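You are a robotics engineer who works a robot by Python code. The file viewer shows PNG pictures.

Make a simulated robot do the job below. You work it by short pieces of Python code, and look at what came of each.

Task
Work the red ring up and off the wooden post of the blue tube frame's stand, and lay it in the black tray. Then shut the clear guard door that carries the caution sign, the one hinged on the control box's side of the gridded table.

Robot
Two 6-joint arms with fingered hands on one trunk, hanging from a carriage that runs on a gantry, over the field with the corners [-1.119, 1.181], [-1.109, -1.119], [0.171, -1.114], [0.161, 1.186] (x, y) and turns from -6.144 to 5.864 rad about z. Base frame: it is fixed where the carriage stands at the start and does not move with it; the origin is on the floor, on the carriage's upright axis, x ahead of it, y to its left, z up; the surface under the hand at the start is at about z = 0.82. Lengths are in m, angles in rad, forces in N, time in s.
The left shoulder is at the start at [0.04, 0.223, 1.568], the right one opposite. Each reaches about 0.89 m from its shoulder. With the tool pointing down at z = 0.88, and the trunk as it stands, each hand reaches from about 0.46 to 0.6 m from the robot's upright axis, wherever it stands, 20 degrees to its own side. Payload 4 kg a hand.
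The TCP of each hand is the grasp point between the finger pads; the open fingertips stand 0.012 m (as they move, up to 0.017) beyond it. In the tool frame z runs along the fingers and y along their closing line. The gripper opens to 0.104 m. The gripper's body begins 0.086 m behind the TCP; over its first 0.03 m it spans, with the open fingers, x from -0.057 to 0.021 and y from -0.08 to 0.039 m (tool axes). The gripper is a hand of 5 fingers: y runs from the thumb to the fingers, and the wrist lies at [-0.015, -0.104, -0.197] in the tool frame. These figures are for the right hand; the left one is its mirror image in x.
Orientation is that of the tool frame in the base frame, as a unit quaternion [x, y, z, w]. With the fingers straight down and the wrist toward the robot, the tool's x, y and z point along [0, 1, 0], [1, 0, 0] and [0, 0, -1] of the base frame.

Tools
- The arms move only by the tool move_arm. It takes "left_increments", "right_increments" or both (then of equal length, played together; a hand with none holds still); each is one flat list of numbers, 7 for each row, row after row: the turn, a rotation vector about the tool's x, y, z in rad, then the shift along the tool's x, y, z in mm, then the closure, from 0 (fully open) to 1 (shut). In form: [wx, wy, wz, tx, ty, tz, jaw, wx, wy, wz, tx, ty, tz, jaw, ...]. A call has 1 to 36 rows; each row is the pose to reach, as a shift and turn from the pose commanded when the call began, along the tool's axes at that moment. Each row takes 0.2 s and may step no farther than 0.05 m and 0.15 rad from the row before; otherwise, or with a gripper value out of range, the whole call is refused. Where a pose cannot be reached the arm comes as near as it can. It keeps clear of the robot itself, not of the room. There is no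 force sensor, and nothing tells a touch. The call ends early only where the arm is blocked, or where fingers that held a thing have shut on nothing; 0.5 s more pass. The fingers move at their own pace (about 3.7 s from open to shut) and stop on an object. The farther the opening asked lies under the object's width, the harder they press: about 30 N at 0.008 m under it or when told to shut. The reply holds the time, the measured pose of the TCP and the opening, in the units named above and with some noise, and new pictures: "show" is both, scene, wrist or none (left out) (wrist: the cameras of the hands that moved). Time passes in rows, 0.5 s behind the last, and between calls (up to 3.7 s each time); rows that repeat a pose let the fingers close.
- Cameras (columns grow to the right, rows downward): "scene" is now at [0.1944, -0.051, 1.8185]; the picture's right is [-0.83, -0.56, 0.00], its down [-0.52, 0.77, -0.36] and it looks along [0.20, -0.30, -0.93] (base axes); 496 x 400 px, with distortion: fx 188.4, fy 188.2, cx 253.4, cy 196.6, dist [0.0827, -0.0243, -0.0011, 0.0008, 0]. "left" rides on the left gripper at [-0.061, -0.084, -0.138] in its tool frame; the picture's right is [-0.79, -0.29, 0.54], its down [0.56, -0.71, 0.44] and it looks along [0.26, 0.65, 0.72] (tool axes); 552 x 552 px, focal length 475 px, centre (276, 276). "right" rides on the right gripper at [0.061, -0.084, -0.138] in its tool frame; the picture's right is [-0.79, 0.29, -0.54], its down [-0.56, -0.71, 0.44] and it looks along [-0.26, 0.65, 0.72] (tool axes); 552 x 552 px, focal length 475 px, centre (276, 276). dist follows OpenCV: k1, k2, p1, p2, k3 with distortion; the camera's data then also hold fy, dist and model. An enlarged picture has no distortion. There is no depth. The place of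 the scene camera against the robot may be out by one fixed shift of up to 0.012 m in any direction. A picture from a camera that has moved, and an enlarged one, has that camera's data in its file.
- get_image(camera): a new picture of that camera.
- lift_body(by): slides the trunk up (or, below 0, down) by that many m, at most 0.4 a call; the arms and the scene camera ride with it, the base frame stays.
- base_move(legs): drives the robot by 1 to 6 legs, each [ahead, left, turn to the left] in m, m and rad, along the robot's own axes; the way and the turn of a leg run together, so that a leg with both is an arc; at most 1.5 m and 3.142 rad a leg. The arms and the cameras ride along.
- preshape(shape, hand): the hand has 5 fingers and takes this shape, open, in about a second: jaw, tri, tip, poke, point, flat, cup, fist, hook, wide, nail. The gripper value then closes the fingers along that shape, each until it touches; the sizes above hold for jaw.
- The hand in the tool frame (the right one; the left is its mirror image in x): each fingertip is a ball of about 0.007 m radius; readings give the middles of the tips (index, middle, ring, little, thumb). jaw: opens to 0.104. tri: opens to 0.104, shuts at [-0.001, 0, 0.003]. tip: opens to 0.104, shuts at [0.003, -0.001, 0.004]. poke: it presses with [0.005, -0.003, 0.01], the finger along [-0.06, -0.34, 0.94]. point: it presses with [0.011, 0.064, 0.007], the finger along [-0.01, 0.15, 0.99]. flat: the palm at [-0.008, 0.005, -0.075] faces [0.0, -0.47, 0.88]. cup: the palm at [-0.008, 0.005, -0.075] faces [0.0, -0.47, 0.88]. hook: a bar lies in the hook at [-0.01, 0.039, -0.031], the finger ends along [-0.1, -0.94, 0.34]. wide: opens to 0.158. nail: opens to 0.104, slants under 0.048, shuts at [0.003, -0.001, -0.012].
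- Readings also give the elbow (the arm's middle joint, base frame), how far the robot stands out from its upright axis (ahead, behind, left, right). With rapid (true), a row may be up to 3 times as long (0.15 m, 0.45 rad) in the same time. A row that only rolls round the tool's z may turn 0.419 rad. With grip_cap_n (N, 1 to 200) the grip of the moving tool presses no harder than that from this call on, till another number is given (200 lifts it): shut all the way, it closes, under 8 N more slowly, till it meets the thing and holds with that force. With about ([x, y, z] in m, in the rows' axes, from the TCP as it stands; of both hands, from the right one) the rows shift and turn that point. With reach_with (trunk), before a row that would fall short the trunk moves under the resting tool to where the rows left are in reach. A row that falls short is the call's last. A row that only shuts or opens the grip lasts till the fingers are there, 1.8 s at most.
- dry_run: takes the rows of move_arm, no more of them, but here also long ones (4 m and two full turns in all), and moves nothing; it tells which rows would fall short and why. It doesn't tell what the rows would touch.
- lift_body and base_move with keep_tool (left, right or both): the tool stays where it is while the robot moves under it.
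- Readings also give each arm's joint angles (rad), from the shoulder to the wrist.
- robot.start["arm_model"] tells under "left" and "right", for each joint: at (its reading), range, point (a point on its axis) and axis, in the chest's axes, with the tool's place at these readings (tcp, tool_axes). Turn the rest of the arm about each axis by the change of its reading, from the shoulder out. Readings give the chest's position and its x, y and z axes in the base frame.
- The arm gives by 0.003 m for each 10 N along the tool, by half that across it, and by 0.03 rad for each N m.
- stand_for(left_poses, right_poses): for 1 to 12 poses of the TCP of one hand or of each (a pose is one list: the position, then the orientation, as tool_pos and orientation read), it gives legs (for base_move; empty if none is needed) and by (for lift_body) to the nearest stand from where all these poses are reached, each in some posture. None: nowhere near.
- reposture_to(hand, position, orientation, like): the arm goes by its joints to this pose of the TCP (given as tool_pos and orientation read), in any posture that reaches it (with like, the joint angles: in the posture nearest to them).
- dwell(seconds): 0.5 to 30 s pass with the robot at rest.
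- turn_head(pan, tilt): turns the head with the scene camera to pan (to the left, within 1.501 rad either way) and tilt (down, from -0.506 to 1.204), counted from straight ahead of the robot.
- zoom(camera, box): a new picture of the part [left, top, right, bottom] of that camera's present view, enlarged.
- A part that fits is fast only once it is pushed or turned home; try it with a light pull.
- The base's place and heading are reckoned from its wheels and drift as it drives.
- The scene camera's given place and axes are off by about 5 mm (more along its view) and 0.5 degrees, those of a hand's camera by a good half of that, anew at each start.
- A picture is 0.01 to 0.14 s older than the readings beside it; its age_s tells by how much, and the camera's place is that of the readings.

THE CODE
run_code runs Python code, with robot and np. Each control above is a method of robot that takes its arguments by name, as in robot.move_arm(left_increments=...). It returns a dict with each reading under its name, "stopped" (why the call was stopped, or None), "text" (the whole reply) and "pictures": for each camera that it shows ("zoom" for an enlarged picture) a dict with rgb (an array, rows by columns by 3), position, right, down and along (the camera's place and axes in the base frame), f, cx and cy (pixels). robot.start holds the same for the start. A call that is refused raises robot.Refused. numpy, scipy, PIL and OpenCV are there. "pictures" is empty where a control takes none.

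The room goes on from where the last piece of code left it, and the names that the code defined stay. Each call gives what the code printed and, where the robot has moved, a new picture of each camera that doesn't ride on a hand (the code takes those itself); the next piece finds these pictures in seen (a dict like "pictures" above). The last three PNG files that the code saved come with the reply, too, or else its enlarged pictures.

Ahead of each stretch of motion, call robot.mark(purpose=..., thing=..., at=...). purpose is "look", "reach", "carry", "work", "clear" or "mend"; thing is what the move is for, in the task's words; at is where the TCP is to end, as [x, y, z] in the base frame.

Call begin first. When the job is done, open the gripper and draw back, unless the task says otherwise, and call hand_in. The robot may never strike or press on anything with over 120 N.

Request:
begin()

```text
The code runs in /workdir/runs/start0.
t: 0.0
left_tool_pos: [0.6061, 0.1419, 0.9807]
left_orientation: [0.707, 0.708, 0.001, 0.0]
left_width: 0.1038
left_shape: jaw
left_fingertips: [[-0.0117, 0.0583, 0.0037], [0.0102, 0.0579, 0.0045], [0.0317, 0.0596, -0.0001], [0.0557, 0.0554, -0.0182], [0.0006, -0.059, 0.0012]]
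left_joint angles: [0.41, -0.227, 0.0, 0.904, -0.351, -0.693, 0.22]
left_elbow: [0.2028, 0.1427, 1.2773]
right_tool_pos: [0.4512, -0.2916, 1.3059]
right_orientation: [0.707, 0.707, 0.0, 0.0]
right_width: 0.1039
right_shape: jaw
right_fingertips: [[0.0114, 0.0581, 0.0026], [-0.0099, 0.0583, 0.004], [-0.0315, 0.0587, 0.0001], [-0.0549, 0.055, -0.0176], [-0.0001, -0.0586, 0.0017]]
right_joint angles: [0.272, 0.145, 0.0, 2.349, 0.145, -1.969, 0.11]
right_elbow: [0.1632, -0.2726, 1.2491]
trunk travel left (down, up): [-0.741, 0.059]
robot x, y, heading: [0.0016, -0.003, 0.0]
stands out: [0.682, 0.094, 0.29, 0.354]
chest position: [0.0002, -0.0, 1.5672]
chest axes: [[1.0, 0.0, 0.0], [0.0, 1.0, 0.0], [0.0, 0.0, 1.0]]
head pan, tilt: [-0.977, 1.201]
at 0 s; pictures: scene
```

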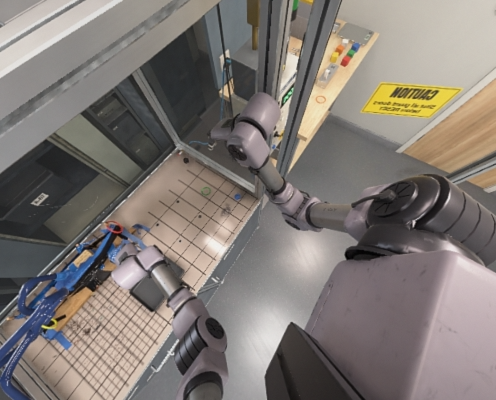

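```python
import json
from PIL import Image
print(robot.start.keys())
print(robot.start['text'])
print(json.dumps(robot.start['arm_model'],default=str)[:3000])
def save(p,name,scale=1):
    im=Image.fromarray(p['rgb'])
    if scale!=1: im=im.resize((int(im.width*scale),int(im.height*scale)),Image.LANCZOS)
    im.save(name)
s=robot.start['pictures']['scene']
print({k:v for k,v in s.items() if k!='rgb'})
save(s,'s.png',2.5)
l=robot.get_image(camera='left')['pictures']['left']; save(l,'l.png')
r=robot.get_image(camera='right')['pictures']['right']; save(r,'r.png')
print([m for m in dir(robot) if not m.startswith('_')])
```

```text
dict_keys(['stopped', 'text', 't', 'left_tool_pos', 'left_orientation', 'left_width', 'left_shape', 'left_fingertips', 'left_joint angles', 'left_elbow', 'right_tool_pos', 'right_orientation', 'right_width', 'right_shape', 'right_fingertips', 'right_joint angles', 'right_elbow', 'trunk travel left (down, up)', 'robot x, y, heading', 'stands out', 'chest position', 'chest axes', 'head pan, tilt', 'pictures', 'arm_model'])
t: 0.0
left_tool_pos: [0.6061, 0.1419, 0.9807]
left_orientation: [0.707, 0.708, 0.001, 0.0]
left_width: 0.1038
left_shape: jaw
left_fingertips: [[-0.0117, 0.0583, 0.0037], [0.0102, 0.0579, 0.0045], [0.0317, 0.0596, -0.0001], [0.0557, 0.0554, -0.0182], [0.0006, -0.059, 0.0012]]
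left_joint angles: [0.41, -0.227, 0.0, 0.904, -0.351, -0.693, 0.22]
left_elbow: [0.2028, 0.1427, 1.2773]
right_tool_pos: [0.4512, -0.2916, 1.3059]
right_orientation: [0.707, 0.707, 0.0, 0.0]
right_width: 0.1039
right_shape: jaw
right_fingertips: [[0.0114, 0.0581, 0.0026], [-0.0099, 0.0583, 0.004], [-0.0315, 0.0587, 0.0001], [-0.0549, 0.055, -0.0176], [-0.0001, -0.0586, 0.0017]]
right_joint angles: [0.272, 0.145, 0.0, 2.349, 0.145, -1.969, 0.11]
right_elbow: [0.1632, -0.2726, 1.2491]
trunk travel left (down, up): [-0.741, 0.059]
robot x, y, heading: [0.0016, -0.003, 0.0]
stands out: [0.682, 0.094, 0.29, 0.354]
chest position: [0.0002, -0.0, 1.5672]
chest axes: [[1.0, 0.0, 0.0], [0.0, 1.0, 0.0], [0.0, 0.0, 1.0]]
head pan, tilt: [-0.977, 1.201]
{"left": {"at": [0.41085, -0.22759, 0.0, 0.90408, -0.35046, -0.6929, 0.22009], "range": [[-1.15192, 2.96706], [-0.40143, 2.56563], [0.0, 0.0], [0.03491, 2.51327], [-2.86234, 2.86234], [-2.00713, 2.00713], [-3.00197, 3.00197]], "point": [[0.04, 0.1524, 0.0], [0.04, 0.223, 0.0], [0.0802, 0.1997, -0.0922], [0.2016, 0.1453, -0.2952], [0.2887, 0.1262, -0.3475], [0.5015, 0.1579, -0.3894], [0.5346, 0.1579, -0.4333]], "axis": [[0.0, -1.0, 0.0], [0.9168, 0.0, 0.3994], [0.0, 0.0, 0.0], [-0.0901, -0.9742, 0.2069], [-0.9611, 0.1396, 0.2385], [-0.1743, -0.9759, -0.1314], [-0.6025, 0.0002, 0.7981]], "slides": [false, false, false, false, false, false, false], "tcp": [0.6061, 0.1429, -0.5866], "tool_axes": [[0.0001, 1.0, -0.0001], [1.0, -0.0001, 0.0008], [0.0008, -0.0001, -1.0]]}, "right": {"at": [0.27262, 0.14399, 0.0, 2.34886, 0.14556, -1.96838, 0.10961], "range": [[-1.15192, 2.96706], [-0.40143, 2.56563], [0.0, 0.0], [0.03491, 2.51327], [-2.86234, 2.86234], [-2.00713, 2.00713], [-3.00197, 3.00197]], "point": [[0.04, -0.1523, 0.0], [0.04, -0.223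, 0.0], [0.0675, -0.2378, -0.0984], [0.1609, -0.2724, -0.3198], [0.2364, -0.2655, -0.2496], [0.3466, -0.3066, -0.0647], [0.3797, -0.3066, -0.1086]], "axis": [[0.0, -1.0, 0.0], [-0.9631, 0.0, -0.2693], [0.0, 0.0, 0.0], [-0.0387, -0.9896, 0.1383], [0.4989, 0.1008, 0.8608], [0.0873, -0.994, 0.0658], [0.6019, 0.0, -0.7986]], "slides": [false, false, false, false, false, false, false], "tcp": [0.4511, -0.2916, -0.2619], "tool_axes": [[0.0, 1.0, 0.0], [1.0, 0.0, 0.0001], [0.0001, 0.0, -1.0]]}}
{'position': array([ 0.1944, -0.051 ,  1.8185]), 'right': array([-0.8291, -0.5591,  0.    ]), 'down': array([-0.5211,  0.7728, -0.3624]), 'along': array([ 0.2026, -0.3004, -0.932 ]), 'f': 188.4, 'cx': 253.4, 'cy': 196.6, 'fy': 188.2, 'dist': array([ 0.0827, -0.0243, -0.0011,  0.0008,  0.    ]), 'model': 'radial', 'age_s': 0.047}
['Refused', 'start']
at 0 s; pictures: s.png, l.png, r.png
```

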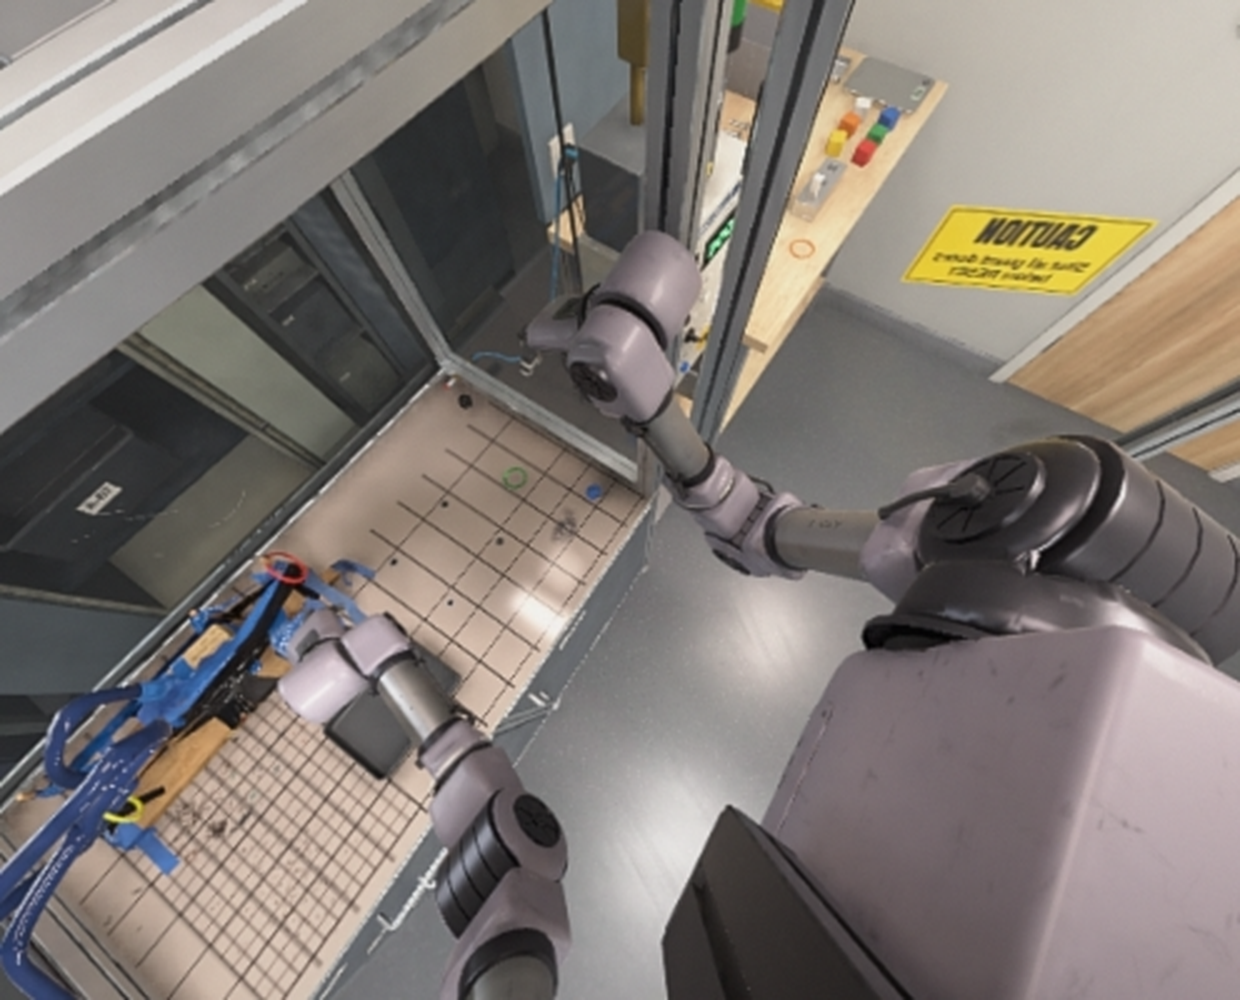

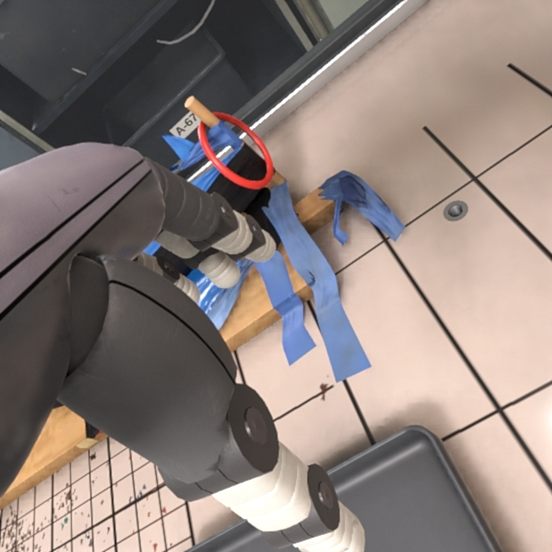

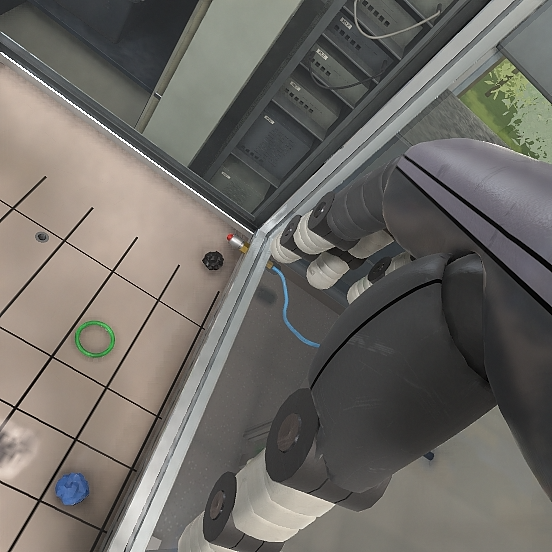

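```python
def info(p): return {k:(np.round(v,4).tolist() if isinstance(v,np.ndarray) else v) for k,v in p.items() if k!='rgb'}
def zoom(cam,box,name):
    p=robot.zoom(camera=cam,box=box)['pictures']['zoom']; save(p,name); print(name,p['rgb'].shape,info(p)); return p
zl0=zoom('left',[150,70,310,230],'z1.png')
zs0=zoom('scene',[75,190,155,270],'z2.png')
zs1=zoom('scene',[0,190,210,400],'z3.png')
print(info(l))
```

```text
z1.png (552, 552, 3) {'position': [0.5219, 0.0813, 1.1175], 'right': [-0.2878, -0.7895, -0.5421], 'down': [-0.7061, 0.5574, -0.4366], 'along': [0.6469, 0.2571, -0.7179], 'f': 1638.1, 'cx': 434.7, 'cy': 710.7, 'age_s': 0.05}
z2.png (394, 496, 3) {'position': [0.1944, -0.051, 1.8185], 'right': [-0.8291, -0.5591, 0.0], 'down': [-0.5211, 0.7728, -0.3624], 'along': [0.2026, -0.3004, -0.932], 'f': 952.1, 'cx': 919.7, 'cy': 32.5, 'age_s': 0.047}
z3.png (394, 496, 3) {'position': [0.1944, -0.051, 1.8185], 'right': [-0.8291, -0.5591, 0.0], 'down': [-0.5211, 0.7728, -0.3624], 'along': [0.2026, -0.3004, -0.932], 'f': 365.3, 'cx': 481.5, 'cy': 12.7, 'age_s': 0.047}
{'position': [0.5219, 0.0813, 1.1175], 'right': [-0.2878, -0.7895, -0.5421], 'down': [-0.7061, 0.5574, -0.4366], 'along': [0.6469, 0.2571, -0.7179], 'f': 474.8, 'cx': 276.0, 'cy': 276.0, 'age_s': 0.05}
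at 0 s; pictures: z1.png, z2.png, z3.png
```

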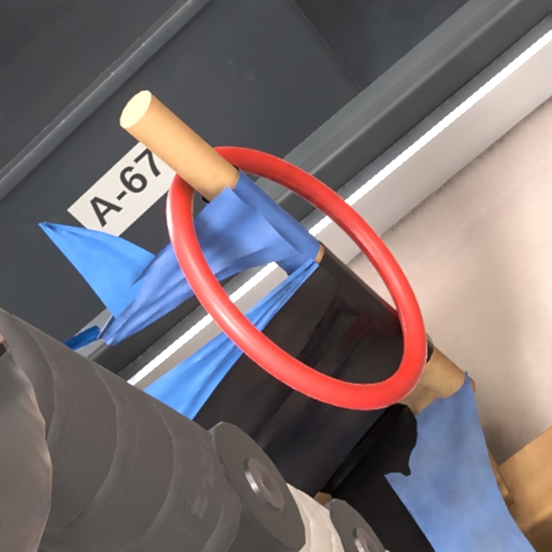

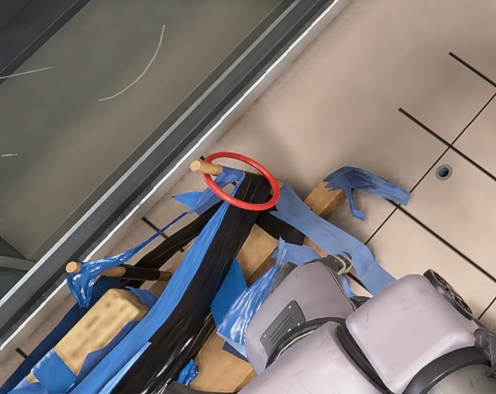

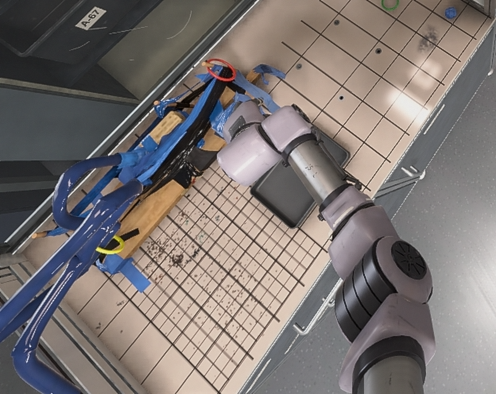

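```python
zs_ring0=zoom('scene',[95,210,135,245],'z0.png')
robot.mark(purpose='look',thing='clear guard door',at=[0.4512,-0.2916,1.3059])
o=robot.turn_head(pan=-1.45,tilt=0.6); sA=o['pictures']['scene']; save(sA,'sA.png',2.5); print(info(sA))
```

```text
z0.png (394, 496, 3) {'position': [0.1944, -0.051, 1.8185], 'right': [-0.8291, -0.5591, 0.0], 'down': [-0.5211, 0.7728, -0.3624], 'along': [0.2026, -0.3004, -0.932], 'f': 2175.0, 'cx': 1789.6, 'cy': -149.9, 'age_s': 0.047}
{'position': [0.1721, -0.1004, 1.8687], 'right': [-0.9928, -0.1195, 0.0], 'down': [-0.0676, 0.5617, -0.8246], 'along': [0.0986, -0.8187, -0.5658], 'f': 188.4, 'cx': 253.4, 'cy': 196.6, 'fy': 188.2, 'dist': [0.0827, -0.0243, -0.0011, 0.0008, 0.0], 'model': 'radial', 'age_s': 0.05}
at 1 s; pictures: scene, z0.png, sA.png
```

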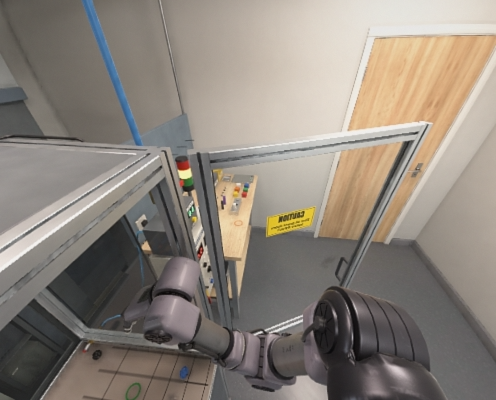

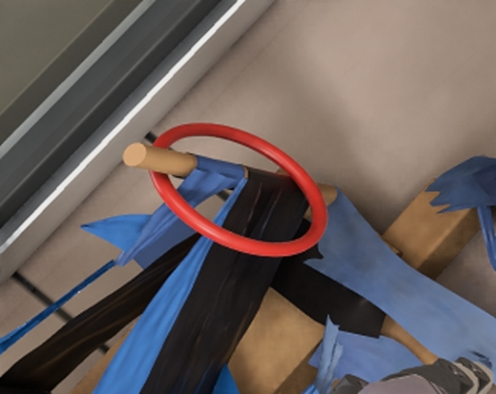

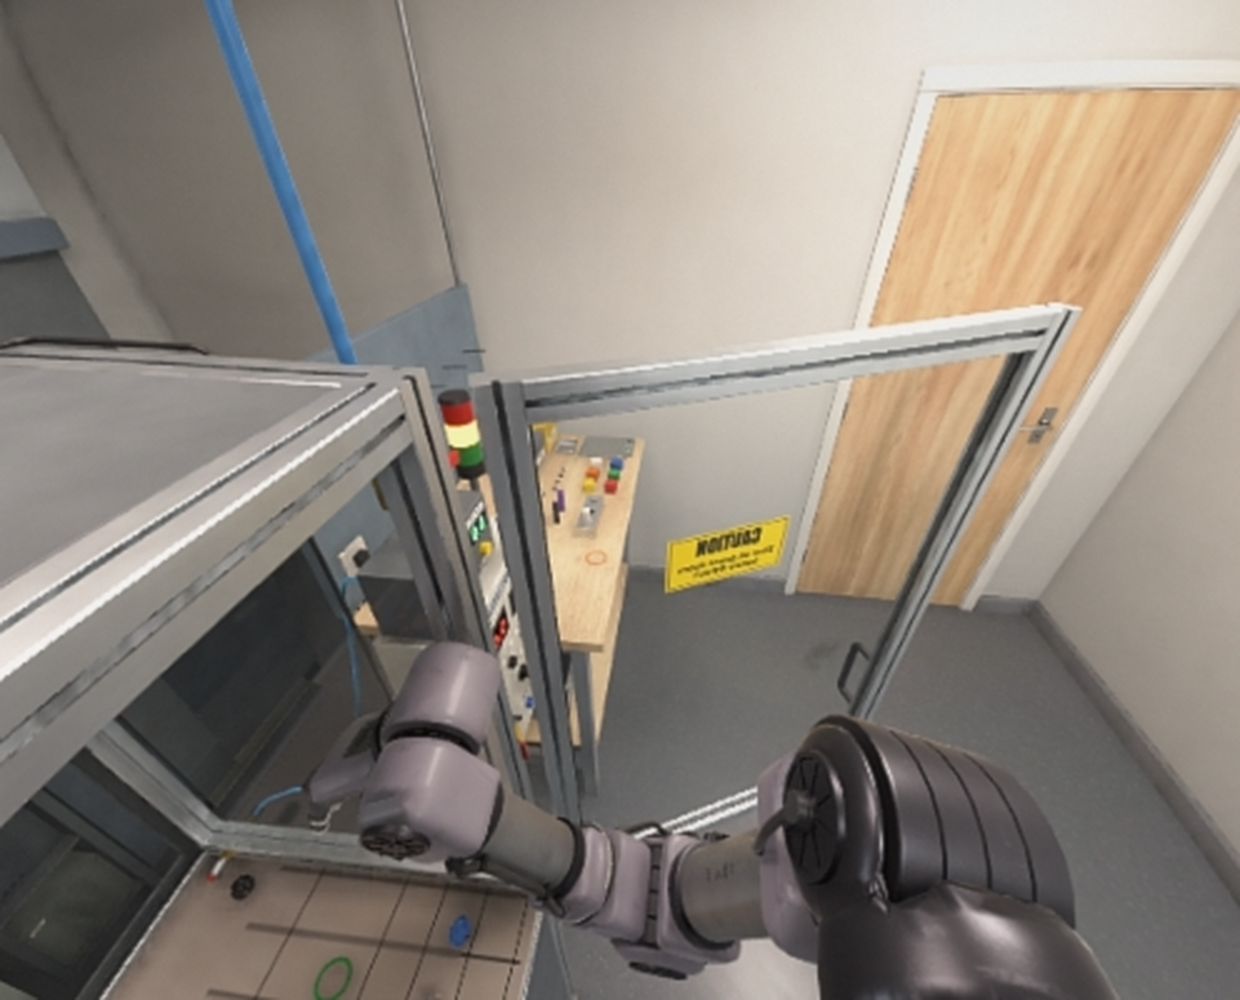

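```python
zA1=zoom('scene',[140,120,260,216],'z1.png')
zA2=zoom('scene',[350,100,450,180],'z2.png')
zA3=zoom('scene',[290,220,390,300],'z3.png')
```

```text
z1.png (394, 496, 3) {'position': [0.1721, -0.1004, 1.8687], 'right': [-0.9928, -0.1195, 0.0], 'down': [-0.0676, 0.5617, -0.8246], 'along': [0.0986, -0.8187, -0.5658], 'f': 781.4, 'cx': 463.7, 'cy': 313.6, 'age_s': 0.05}
z2.png (394, 496, 3) {'position': [0.1721, -0.1004, 1.8687], 'right': [-0.9928, -0.1195, 0.0], 'down': [-0.0676, 0.5617, -0.8246], 'along': [0.0986, -0.8187, -0.5658], 'f': 956.0, 'cx': -459.0, 'cy': 472.9, 'age_s': 0.05}
z3.png (394, 496, 3) {'position': [0.1721, -0.1004, 1.8687], 'right': [-0.9928, -0.1195, 0.0], 'down': [-0.0676, 0.5617, -0.8246], 'along': [0.0986, -0.8187, -0.5658], 'f': 945.3, 'cx': -172.4, 'cy': -113.9, 'age_s': 0.05}
at 1 s; pictures: z1.png, z2.png, z3.png
```

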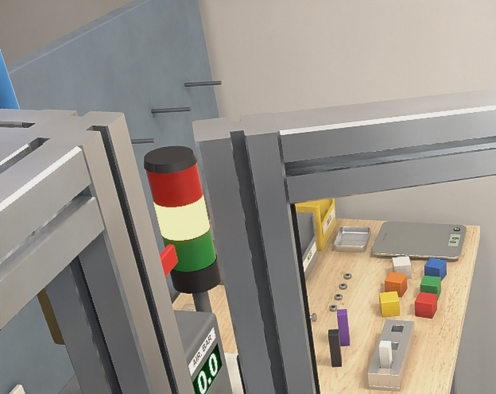

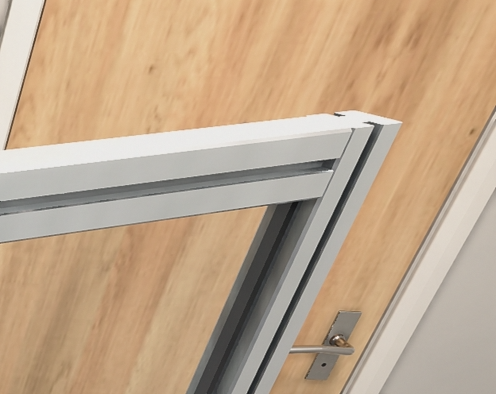

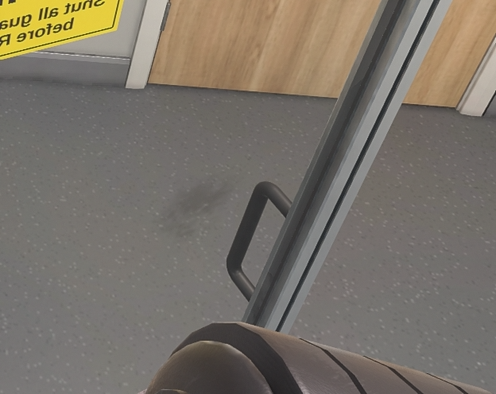

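```python
zA4=zoom('scene',[190,280,340,400],'z4.png')
robot.mark(purpose='look',thing='gridded table and its guard',at=[0.6061,0.1419,0.9807])
o=robot.turn_head(pan=1.0,tilt=0.85); sB=o['pictures']['scene']; save(sB,'sB.png',2.5); print(info(sB))
```

```text
z4.png (394, 496, 3) {'position': [0.1721, -0.1004, 1.8687], 'right': [-0.9928, -0.1195, 0.0], 'down': [-0.0676, 0.5617, -0.8246], 'along': [0.0986, -0.8187, -0.5658], 'f': 638.4, 'cx': 210.5, 'cy': -267.2, 'age_s': 0.05}
{'position': [0.2079, 0.0743, 1.845], 'right': [0.8404, -0.5419, 0.0], 'down': [-0.4073, -0.6316, -0.6597], 'along': [0.3575, 0.5544, -0.7515], 'f': 188.4, 'cx': 253.4, 'cy': 196.6, 'fy': 188.2, 'dist': [0.0827, -0.0243, -0.0011, 0.0008, 0.0], 'model': 'radial', 'age_s': 0.051}
at 4 s; pictures: scene, z4.png, sB.png
```

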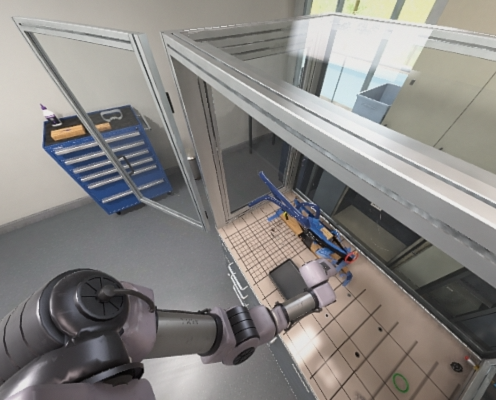

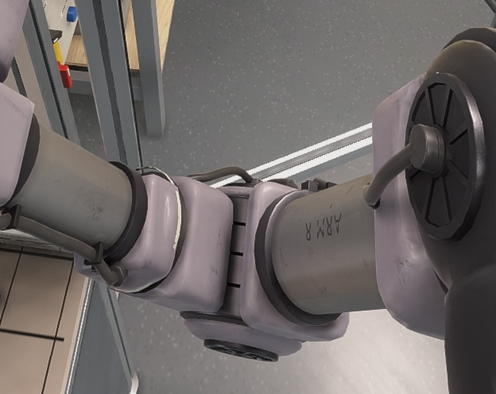

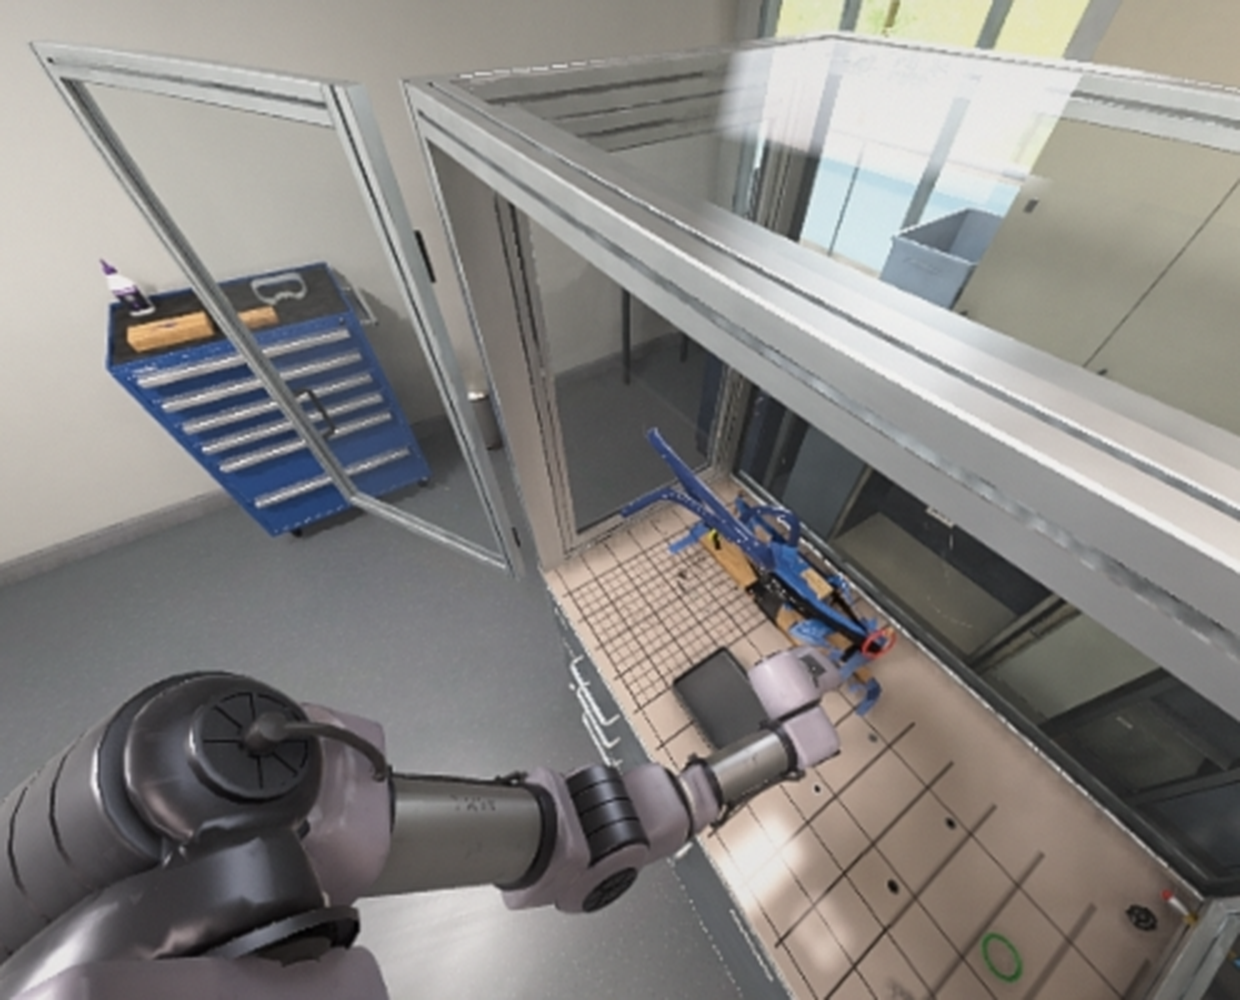

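```python
zB1=zoom('scene',[332,241,372,273],'z1.png')
zB2=zoom('scene',[255,220,375,316],'z2.png')
zB3=zoom('scene',[110,10,210,90],'z3.png')
save(zB1,'z1.png',2);save(zB2,'z2.png',2)
```

```text
z1.png (394, 496, 3) {'position': [0.2079, 0.0743, 1.845], 'right': [0.8404, -0.5419, 0.0], 'down': [-0.4073, -0.6316, -0.6597], 'along': [0.3575, 0.5544, -0.7515], 'f': 2356.2, 'cx': -950.8, 'cy': -540.7, 'age_s': 0.051}
z2.png (394, 496, 3) {'position': [0.2079, 0.0743, 1.845], 'right': [0.8404, -0.5419, 0.0], 'down': [-0.4073, -0.6316, -0.6597], 'along': [0.3575, 0.5544, -0.7515], 'f': 792.7, 'cx': -3.5, 'cy': -96.2, 'age_s': 0.051}
z3.png (394, 496, 3) {'position': [0.2079, 0.0743, 1.845], 'right': [0.8404, -0.5419, 0.0], 'down': [-0.4073, -0.6316, -0.6597], 'along': [0.3575, 0.5544, -0.7515], 'f': 979.8, 'cx': 710.0, 'cy': 919.5, 'age_s': 0.051}
at 4 s; pictures: z3.png, z1.png, z2.png
```

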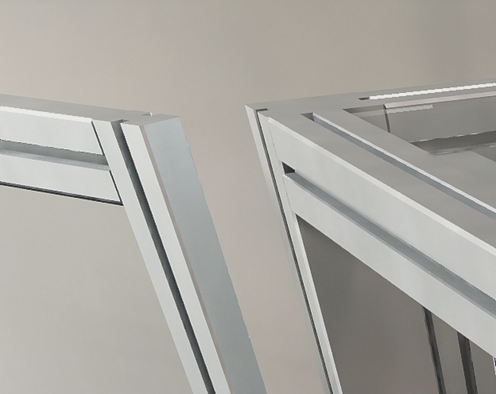

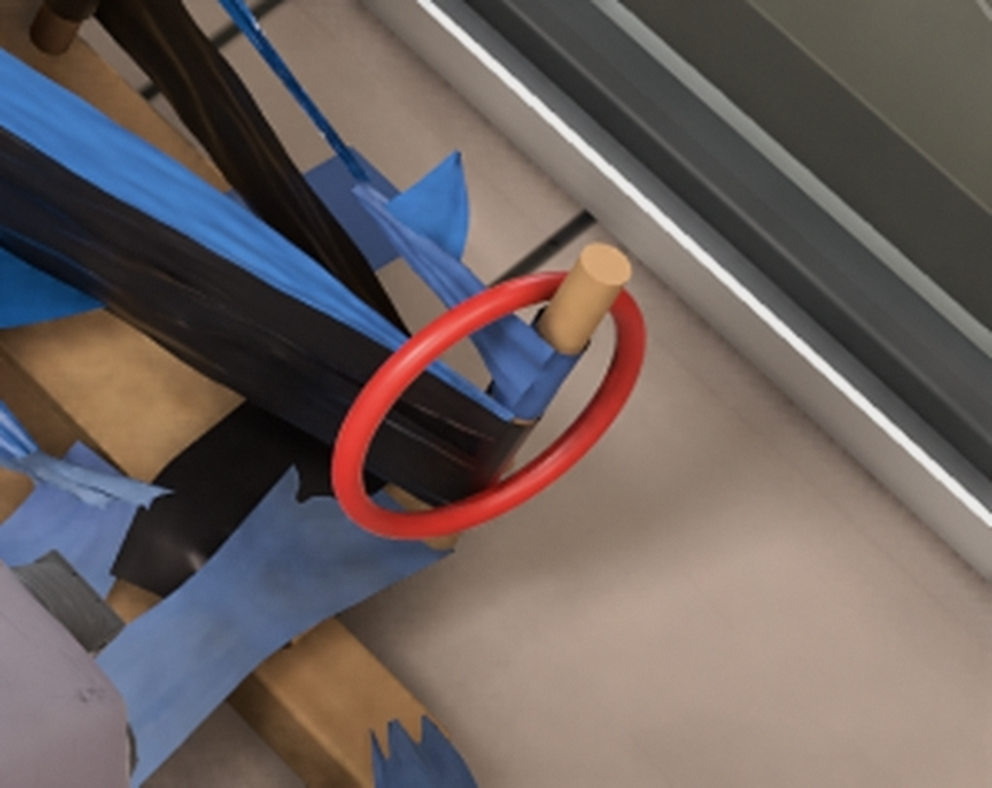

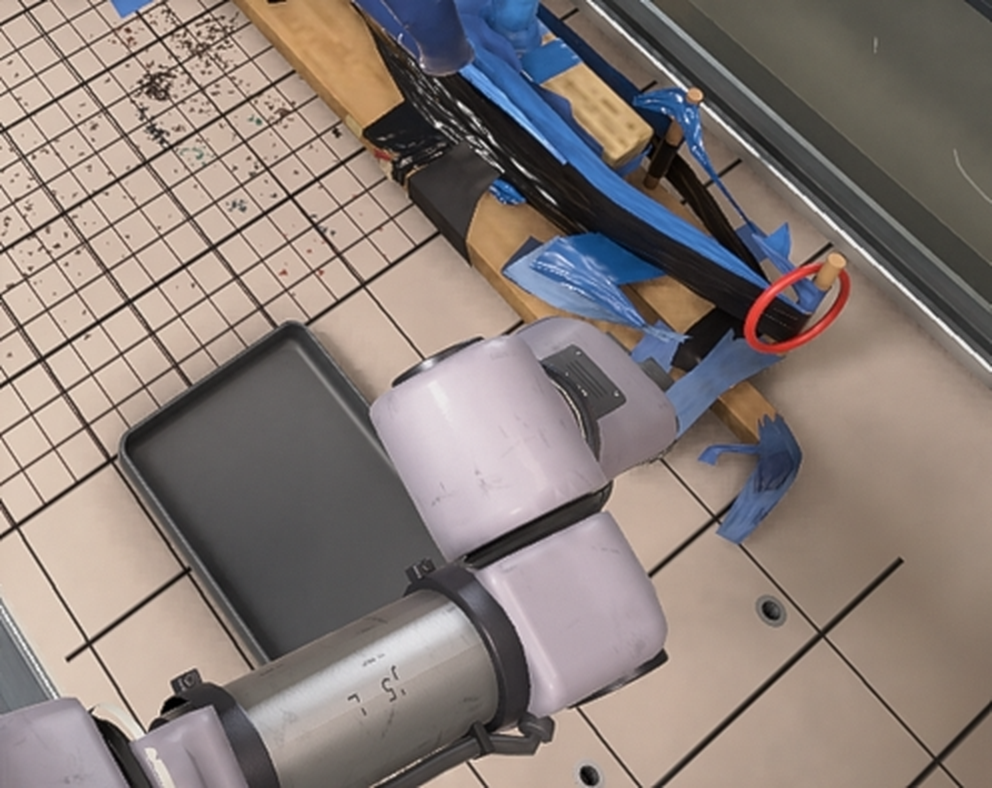

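```python
import cv2
from scipy.spatial.transform import Rotation as Rot
from scipy.optimize import least_squares
np.set_printoptions(precision=4,suppress=True,linewidth=160)
def ray(p,u,v):
    if 'dist' in p and p.get('dist') is not None:
        K=np.array([[p['f'],0,p['cx']],[0,p.get('fy',p['f']),p['cy']],[0,0,1]])
        x,y=cv2.undistortPoints(np.array([[[u,v]]],float),K,np.array(p['dist'],float))[0,0]
    else: x,y=(u-p['cx'])/p['f'],(v-p['cy'])/p['f']
    d=np.array(p['along'])+x*np.array(p['right'])+y*np.array(p['down'])
    return np.array(p['position']),d/np.linalg.norm(d)
def proj(p,X):
    X=np.atleast_2d(X)-p['position']
    c=np.stack([X@p['right'],X@p['down'],X@p['along']],1)
    x,y=c[:,0]/c[:,2],c[:,1]/c[:,2]
    if p.get('dist') is not None:
        k1,k2,p1,p2,k3=p['dist'];r2=x*x+y*y;s=1+k1*r2+k2*r2*r2+k3*r2**3
        x,y=x*s+2*p1*x*y+p2*(r2+2*x*x),y*s+p1*(r2+2*y*y)+2*p2*x*y
    return np.stack([p['cx']+p['f']*x,p['cy']+p.get('fy',p['f'])*y],1)
def tri(obs):
    A=np.zeros((3,3));b=np.zeros(3);rs=[ray(*o) for o in obs]
    for o,d in rs:
        M=np.eye(3)-np.outer(d,d);A+=M;b+=M@o
    X=np.linalg.solve(A,b)
    return X,[round(float(np.linalg.norm(np.cross(X-o,d))),4) for o,d in rs]
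def onz(p,u,v,z):
    o,d=ray(p,u,v);return o+d*(z-o[2])/d[2]
print('post top',tri([(zl0,135.5,108),(zs_ring0,135,155),(zB1,302.5,132.5)]))
print('post top',tri([(zl0,135.5,108),(zs_ring0,135,155)]),tri([(zl0,135.5,108),(zB1,302.5,132.5)]),tri([(zs_ring0,135,155),(zB1,302.5,132.5)]))
print('hole',tri([(l,455.5,211),(zs0,444,172),(zB2,385,305)]))
print('line end',tri([(l,425,127),(zs0,400,109),(zB2,450.5,280)]))
for uv in [(290,320),(120,450)]: print(onz(zB2,uv[0]/2,uv[1]/2,0.84))
for uv in [(420,427),(500,550),(190,550)]: print(onz(l,*uv,0.84))
for uv in [(250,191),(296,227),(351,154)]: print(onz(zs1,*uv,0.84))
def redmask(p):
    a=p['rgb'].astype(float);R,G,B=a[...,0],a[...,1],a[...,2]
    return (R>110)&(R>1.7*G)&(R>1.6*B)&(abs(G-B)<25)
im=np.zeros((552,552+496*2,3),np.uint8)
im[:552,:552]=redmask(zl0)[...,None]*255; im[:394,552:552+496]=redmask(zs_ring0)[...,None]*255; im[:394,552+496:]=redmask(zB1)[...,None]*255
Image.fromarray(im).save('m.png')
```

```text
post top (array([0.8612, 0.1534, 0.9551]), [0.0026, 0.001, 0.0026])
post top (array([0.8626, 0.1525, 0.9548]), [0.0015, 0.0015]) (array([0.8598, 0.153 , 0.9556]), [0.0025, 0.0025]) (array([0.8668, 0.1559, 0.9472]), [0.0013, 0.0013])
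hole (array([0.7389, 0.0428, 0.8234]), [0.0017, 0.0015, 0.0025])
line end (array([0.8278, 0.0185, 0.8235]), [0.0023, 0.0013, 0.0024])
[0.6072 0.3334 0.84  ]
[0.4642 0.3259 0.84  ]
[0.613  0.1343 0.84  ]
[0.5454 0.128  0.84  ]
[0.6147 0.3111 0.84  ]
[0.6124 0.3294 0.84  ]
[0.4662 0.3225 0.84  ]
[0.4657 0.1299 0.84  ]
at 4 s; pictures: m.png
```

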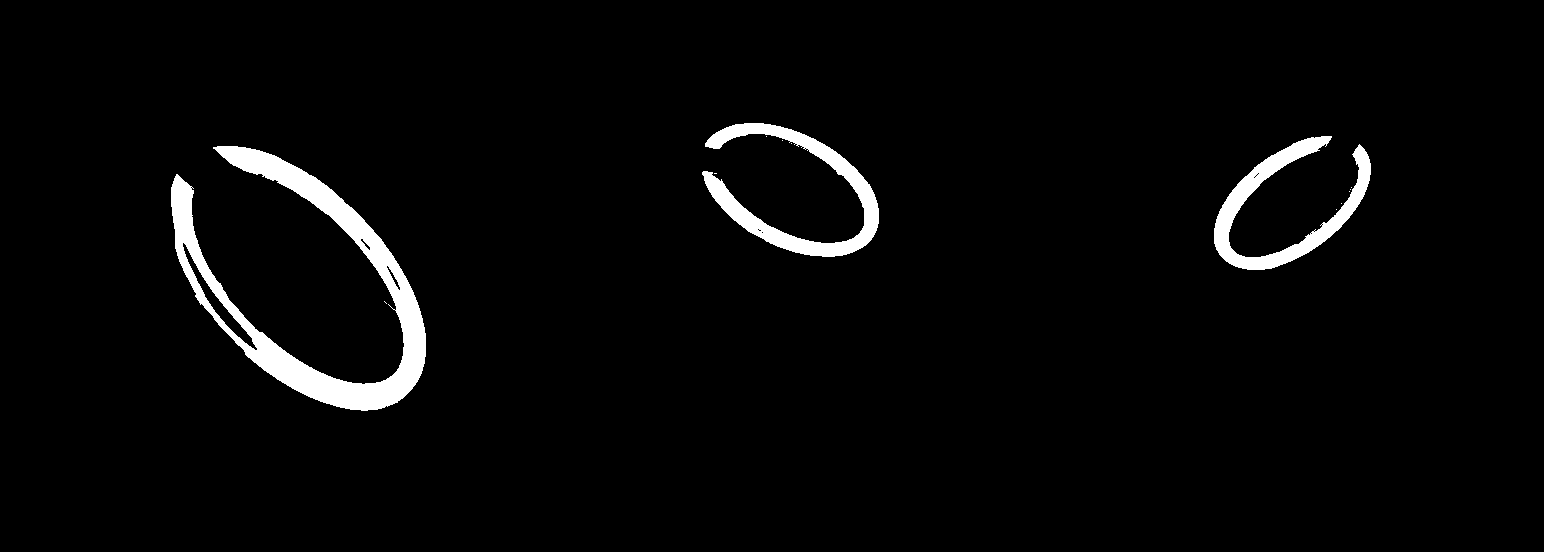

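```python
from scipy import ndimage as ndi
from scipy.spatial import cKDTree
def ringpts(p,n=600):
    m=ndi.binary_closing(redmask(p),iterations=3); m=ndi.binary_opening(m,iterations=2)
    v,u=np.nonzero(m);i=np.random.RandomState(0).choice(len(u),min(n,len(u)),replace=False)
    return np.stack([u[i],v[i]],1).astype(float)
def circ(c,n,R,N=720):
    n=n/np.linalg.norm(n);a=np.cross(n,[0,0,1.]) if abs(n[2])<0.999 else np.array([1.,0,0]);a/=np.linalg.norm(a);b=np.cross(n,a)
    t=np.linspace(0,2*np.pi,N,endpoint=False)
    return c+R*(np.outer(np.cos(t),a)+np.outer(np.sin(t),b))
def nv(a,b): return np.array([np.sin(a)*np.cos(b),np.sin(a)*np.sin(b),np.cos(a)])
views=[zl0,zs_ring0,zB1];P=[ringpts(v) for v in views]
top=np.array([0.8612,0.1534,0.9551]);tops=[(135.5,108),(135,155),(302.5,132.5)]
offs=[np.array(t)-proj(v,top)[0] for v,t in zip(views,tops)]
def res(x):
    C=circ(x[:3],nv(x[3],x[4]),x[5],1500);out=[]
    for v,pp,of in zip(views,P,offs):
        out.append(cKDTree(proj(v,C)+of).query(pp)[0])
    return np.concatenate(out)
sol=[]
for a in (0.5,1.0):
  for b in np.arange(0,6.28,1.0):
    f=least_squares(res,[0.84,0.15,0.915,a,b,0.03],x_scale=[.01,.01,.01,.3,.3,.01],diff_step=1e-4)
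    sol.append((f.cost,f.x))
sol.sort(key=lambda s:s[0])
for c,x in sol[:14:2]: print(round(c),x[:3],nv(x[3],x[4]),x[5])
x=sol[0][1];rc,rn,rR=x[:3],nv(x[3],x[4]),x[5]
print(circ(rc,rn,rR,12))
ims=[]
for v,of in zip(views,offs):
    a=v['rgb'].copy()
    for q in proj(v,circ(rc,rn,rR,120))+of: cv2.circle(a,tuple(int(round(k)) for k in q),1,(0,255,0),-1)
    for q in proj(v,[top-[0,0,d] for d in np.arange(0,0.13,0.01)])+of: cv2.circle(a,tuple(int(round(k)) for k in q),2,(255,255,0),-1)
    ims.append(np.pad(a,((0,552-a.shape[0]),(0,0),(0,0))))
Image.fromarray(np.hstack(ims)).save('m.png')
```

```text
26139 [0.8544 0.1511 0.9007] [-0.2593 -0.9198  0.2944] 0.03441016768162258
26139 [0.8544 0.1511 0.9007] [-0.2593 -0.9198  0.2944] 0.03441085111093304
26139 [0.8544 0.1511 0.9007] [-0.2593 -0.9198  0.2944] 0.03440774440344528
111528 [0.8549 0.153  0.9004] [-0.5308  0.75    0.3946] 0.03407024131884278
111528 [0.8549 0.153  0.9004] [-0.5309  0.75    0.3946] 0.034070013915742166
111528 [0.8549 0.153  0.9004] [-0.5308  0.75    0.3946] 0.03407014388329489
693745 [0.8885 0.1565 0.8543] [ 0.4898 -0.8074  0.3289] 0.18186534867951734
[[0.8213 0.1604 0.9007]
 [0.8243 0.1543 0.8843]
 [0.8354 0.1473 0.8723]
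 [0.8516 0.1413 0.8679]
 [0.8686 0.138  0.8723]
 [0.8817 0.1381 0.8843]
 [0.8875 0.1417 0.9007]
 [0.8844 0.1479 0.9172]
 [0.8733 0.1548 0.9292]
 [0.8571 0.1608 0.9336]
 [0.8402 0.1642 0.9292]
 [0.8271 0.164  0.9172]]
at 4 s; pictures: m.png
```

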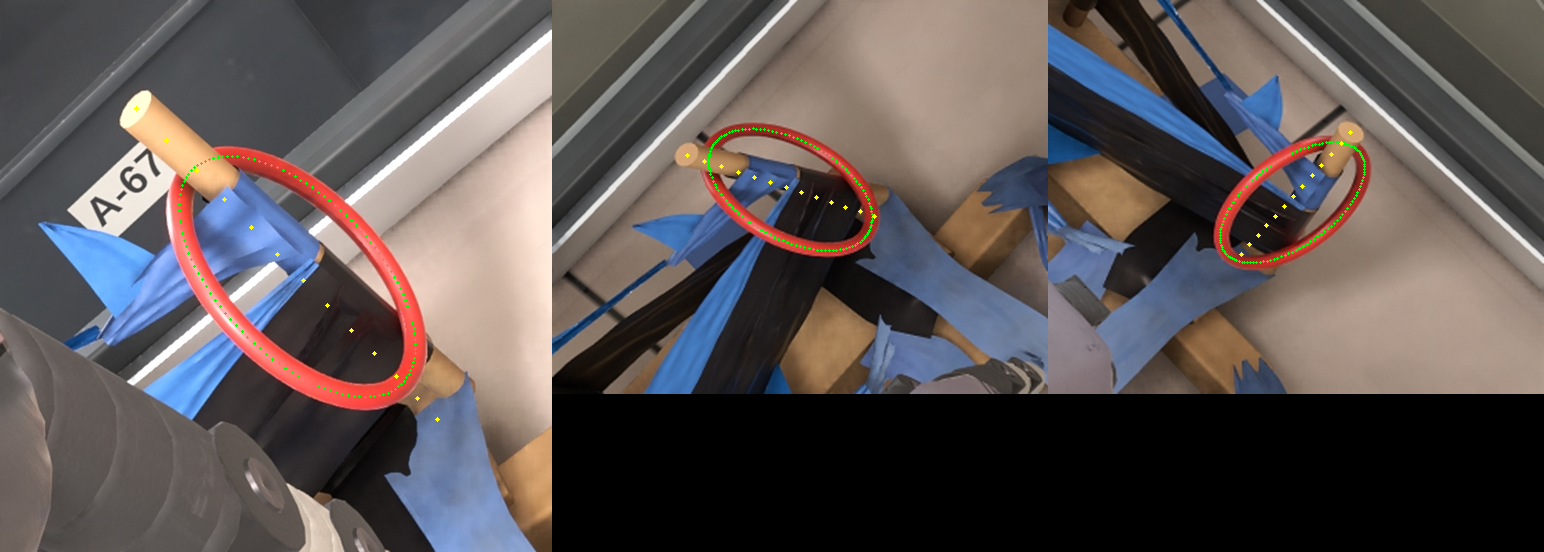

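```python
k=2.5
print('table pts start')
for uv in [(648,497),(448,372),(335,985),(490,735),(0,828)]: print(uv,onz(s,uv[0]/k,uv[1]/k,0.823))
print('table pts B')
for uv in [(545,575),(727,478),(1195,900),(815,995),(690,850)]: print(uv,onz(sB,uv[0]/k,uv[1]/k,0.823))
print('table pts A')
for uv in [(536,905),(205,852),(517,995)]: print(uv,onz(sA,uv[0]/k,uv[1]/k,0.823))
print('top corner R')
for z in (1.6,1.65,1.7,1.75):
    print(z,'encl R',onz(zA1,123,112,z),onz(zA1,112,128,z),'encl L',onz(zB3,246,106,z),'door hinge',onz(zA1,194,121,z),onz(zA1,198,141,z),'free',onz(zA2,403,122,z),onz(zA2,352,128,z),onz(zA2,355,111,z))
for z in (1.6,1.65,1.7,1.75):
    print(z,'rail B',onz(sB,1240/k,570/k,z),onz(sB,700/k,262/k,z),'rail A',onz(sA,0/k,690/k,z),onz(sA,395/k,392/k,z),'rail s',onz(s,0,222/k,z),onz(s,362/k,0,z))
```

```text
table pts start
(648, 497) [ 0.3762 -0.3791  0.823 ]
(448, 372) [ 0.9682 -0.3782  0.823 ]
(335, 985) [0.3355 0.5635 0.823 ]
(490, 735) [0.3604 0.1784 0.823 ]
(0, 828) [0.9566 0.7348 0.823 ]
table pts B
(545, 575) [0.359  0.7149 0.823 ]
(727, 478) [0.9546 0.7233 0.823 ]
(1195, 900) [ 0.9708 -0.3723  0.823 ]
(815, 995) [ 0.3887 -0.1272  0.823 ]
(690, 850) [0.3359 0.097  0.823 ]
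table pts A
(536, 905) [ 0.3704 -0.3683  0.823 ]
(205, 852) [ 0.983 -0.38   0.823]
(517, 995) [ 0.3685 -0.2662  0.823 ]
top corner R
1.6 encl R [ 0.5899 -0.7941  1.6   ] [ 0.5799 -0.7529  1.6   ] encl L [0.5658 1.6799 1.6   ] door hinge [ 0.5115 -0.7792  1.6   ] [ 0.488  -0.7322  1.6   ] free [-0.616 -1.257  1.6  ] [-0.5482 -1.2248  1.6   ] [-0.5919 -1.3008  1.6   ]
1.65 encl R [ 0.5121 -0.665   1.65  ] [ 0.504  -0.6315  1.65  ] encl L [0.4928 1.3523 1.65  ] door hinge [ 0.4483 -0.6529  1.65  ] [ 0.4293 -0.6147  1.65  ] free [-0.4694 -1.0418  1.65  ] [-0.4142 -1.0155  1.65  ] [-0.4497 -1.0774  1.65  ]
1.7 encl R [ 0.4344 -0.5359  1.7   ] [ 0.4282 -0.5101  1.7   ] encl L [0.4197 1.0246 1.7   ] door hinge [ 0.3852 -0.5266  1.7   ] [ 0.3705 -0.4971  1.7   ] free [-0.3227 -0.8266  1.7   ] [-0.2801 -0.8063  1.7   ] [-0.3075 -0.854   1.7   ]
1.75 encl R [ 0.3566 -0.4069  1.75  ] [ 0.3523 -0.3886  1.75  ] encl L [0.3467 0.6969 1.75  ] door hinge [ 0.322  -0.4003  1.75  ] [ 0.3117 -0.3795  1.75  ] free [-0.1761 -0.6113  1.75  ] [-0.1461 -0.5971  1.75  ] [-0.1654 -0.6307  1.75  ]
1.6 rail B [0.5812 0.0181 1.6   ] [0.5832 0.5131 1.6   ] rail A [ 0.5704 -0.2343  1.6   ] [ 0.5833 -0.6955  1.6   ] rail s [ 0.6457 -0.0536  1.6   ] [ 0.6337 -0.3361  1.6   ]
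1.65 rail B [0.505  0.0296 1.65  ] [0.5066 0.4235 1.65  ] rail A [ 0.4963 -0.2093  1.65  ] [ 0.5067 -0.5847  1.65  ] rail s [ 0.5424 -0.053   1.65  ] [ 0.5331 -0.2709  1.65  ]
1.7 rail B [0.4288 0.041  1.7   ] [0.43  0.334 1.7  ] rail A [ 0.4222 -0.1844  1.7   ] [ 0.4302 -0.474   1.7   ] rail s [ 0.4392 -0.0524  1.7   ] [ 0.4326 -0.2056  1.7   ]
1.75 rail B [0.3527 0.0525 1.75  ] [0.3534 0.2444 1.75  ] rail A [ 0.3481 -0.1595  1.75  ] [ 0.3537 -0.3633  1.75  ] rail s [ 0.3359 -0.0518  1.75  ] [ 0.3321 -0.1404  1.75  ]
at 4 s; pictures: none, as the robot has not moved
```

```python
def t3(a,b,c):
    return tri([(v,uv[0]-of[0],uv[1]-of[1]) for v,uv,of in zip(views,(a,b,c),offs)])
print('tape top at post',t3((317,260),(246,180),(257,210)))
print('flag tip',t3((39,223),(81,226),(229.5,75)))
print('upper tape end',t3((103,345),(115,264),(180,92)))
print('upper tape top at post',t3((222,187),(192,167),(281,168)))
print('post base',t3((470,378),(335,188),(226,274)))
# tape top edge: plane from the hand camera, rays from scene B
def plane(p,a,b,of=(0,0)):
    o,d1=ray(p,a[0]-of[0],a[1]-of[1]);_,d2=ray(p,b[0]-of[0],b[1]-of[1]);n=np.cross(d1,d2);return o,n/np.linalg.norm(n)
def hit(pl,r):
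    o,n=pl;a,d=r;return a+d*((o-a)@n)/(d@n)
pl=plane(zl0,(317,258),(147,390),offs[0])
for uv in [(257,209),(200,167),(100,92),(0,24)]: print('tape edge',hit(pl,ray(zB1,uv[0]-offs[2][0],uv[1]-offs[2][1])))
AM=robot.start['arm_model']
def fk(side,q,pts=False):
    m=AM[side];R=np.eye(3);t=np.zeros(3);Ps=[]
    for i in range(7):
        p=np.array(m['point'][i]);a=np.array(m['axis'][i]);Ps.append(R@p+t)
        if np.linalg.norm(a)<.5: continue
        Ri=Rot.from_rotvec(a/np.linalg.norm(a)*(q[i]-m['at'][i])).as_matrix()
        t=R@(p-Ri@p)+t;R=R@Ri
    T=R@np.array(m['tcp'])+t;RR=R@Rot.from_matrix(np.array(m['tool_axes']).T).as_matrix()
    return (T,RR,np.array(Ps)) if pts else (T,RR)
IDX=[0,1,3,4,5,6]
def Rz(a): return Rot.from_euler('z',a).as_matrix()
def ik(side,p,R,base,q0):
    # base = x,y,heading,chest z
    B=Rz(base[2]);pc=B.T@(np.array(p)-[base[0],base[1],base[3]]);Rc=B.T@R
    rg=np.array(AM[side]['range'])[IDX]
    def f(x):
        q=np.zeros(7);q[IDX]=x;T,RR=fk(side,q)
        return np.r_[T-pc,0.2*Rot.from_matrix(RR@Rc.T).as_rotvec()]
    x0=np.clip(np.array(q0)[IDX],rg[:,0]+1e-3,rg[:,1]-1e-3)
    r_=least_squares(f,x0,bounds=(rg[:,0],rg[:,1]),max_nfev=60)
    q=np.zeros(7);q[IDX]=r_.x
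    return q,np.linalg.norm(r_.fun)
qL=np.array(robot.start['left_joint angles']);qR=np.array(robot.start['right_joint angles'])
hh=np.cross([0,0,1],rn);hh/=np.linalg.norm(hh);dd=np.cross(hh,rn);print(hh,dd)
def graspA(a):
    z=np.cos(a)*hh+np.sin(a)*dd;y=-rn;return rc-rR*z,np.stack([np.cross(y,z),y,z],1)
for a in (20,30,40,50):
    p,R=graspA(np.radians(a))
    for base in [(0,0,0,1.2),(0.05,0,0,1.27),(0.05,0,0,1.22),(0.08,0,0,1.25)]:
        q,e=ik('left',p,R,base,qL);print(a,base,q,round(e,4),fk('left',q,True)[2][3]+[base[0],0,base[3]])
    print(robot.stand_for(left_poses=[list(p)+list(Rot.from_matrix(R).as_quat())])['text'])
```

```text
tape top at post (array([0.856 , 0.1466, 0.9005]), [0.0002, 0.0008, 0.0007])
flag tip (array([0.8602, 0.1866, 0.9504]), [0.0005, 0.0003, 0.0003])
upper tape end (array([0.8606, 0.198 , 0.9171]), [0.0013, 0.0005, 0.0012])
upper tape top at post (array([0.8589, 0.1506, 0.9289]), [0.0007, 0.0011, 0.0009])
post base (array([0.8646, 0.14  , 0.8369]), [0.0003, 0.0007, 0.0007])
tape edge [0.8573 0.1466 0.8999]
tape edge [0.8476 0.171  0.9069]
tape edge [0.831  0.2149 0.9189]
tape edge [0.8099 0.2567 0.9339]
[ 0.9625 -0.2713  0.    ] [-0.0799 -0.2834 -0.9557]
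20 (0, 0, 0, 1.2) [ 0.8225 -0.2202  0.      0.6871 -0.953  -0.6122  2.5405] 0.0 [0.3066 0.1478 0.9937]
20 (0.05, 0, 0, 1.27) [ 0.6121 -0.2245  0.      0.8251 -1.0524 -0.5518  2.6156] 0.0 [0.3075 0.1463 1.0129]
20 (0.05, 0, 0, 1.22) [ 0.6177 -0.2591  0.      0.996  -0.8884 -0.6706  2.3837] 0.0 [0.3073 0.1348 0.9664]
20 (0.08, 0, 0, 1.25) [ 0.5046 -0.2695  0.      1.0818 -0.92   -0.6402  2.3934] 0.0 [0.3068 0.1313 0.9743]
legs: [[0.15, 0.0, 0.0]]
by: -0.3
30 (0, 0, 0, 1.2) [ 0.9069 -0.2235  0.      0.6779 -0.7257 -0.7677  2.2406] 0.0 [0.3229 0.1467 1.0171]
30 (0.05, 0, 0, 1.27) [ 0.676  -0.2382  0.      0.8695 -0.7773 -0.7254  2.2455] 0.0 [0.3228 0.1418 1.0281]
30 (0.05, 0, 0, 1.22) [ 0.6941 -0.2606  0.      1.0119 -0.6984 -0.8552  2.1118] 0.0 [0.3259 0.1343 0.9838]
30 (0.08, 0, 0, 1.25) [ 0.575  -0.2753  0.      1.1165 -0.7187 -0.8342  2.1   ] 0.0 [0.3255 0.1294 0.9886]
legs: [[0.15, 0.0, 0.0]]
by: -0.3
40 (0, 0, 0, 1.2) [ 1.0389 -0.2144  0.      0.5475 -0.5997 -0.8881  2.0754] 0.0 [0.3451 0.1497 1.0556]
40 (0.05, 0, 0, 1.27) [ 0.773  -0.2344  0.      0.8267 -0.634  -0.8915  2.0373] 0.0 [0.3453 0.143  1.0516]
40 (0.05, 0, 0, 1.22) [ 0.7976 -0.2501  0.      0.9514 -0.5906 -1.0216  1.9475] 0.0 [0.3497 0.1378 1.0088]
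40 (0.08, 0, 0, 1.25) [ 0.6706 -0.2667  0.      1.0802 -0.6101 -1.0159  1.9252] 0.0 [0.35   0.1322 1.0088]
legs: [[0.15, 0.0, 0.0]]
by: -0.3
50 (0, 0, 0, 1.2) [ 1.3141 -0.1984  0.      0.0826 -0.5479 -0.8402  2.0581] 0.0027 [0.3739 0.1551 1.1436]
50 (0.05, 0, 0, 1.27) [ 0.9069 -0.2234  0.      0.6837 -0.5496 -1.0163  1.9149] 0.0 [0.3729 0.1467 1.0871]
50 (0.05, 0, 0, 1.22) [ 0.9302 -0.2349  0.      0.8063 -0.5196 -1.1475  1.8428] 0.0 [0.3763 0.1428 1.0443]
50 (0.08, 0, 0, 1.25) [ 0.7893 -0.2522  0.      0.9729 -0.5418 -1.1654  1.8117] 0.0 [0.3778 0.1371 1.0368]
legs: [[0.15, 0.0, 0.0]]
by: -0.3
at 4 s; pictures: scene
```

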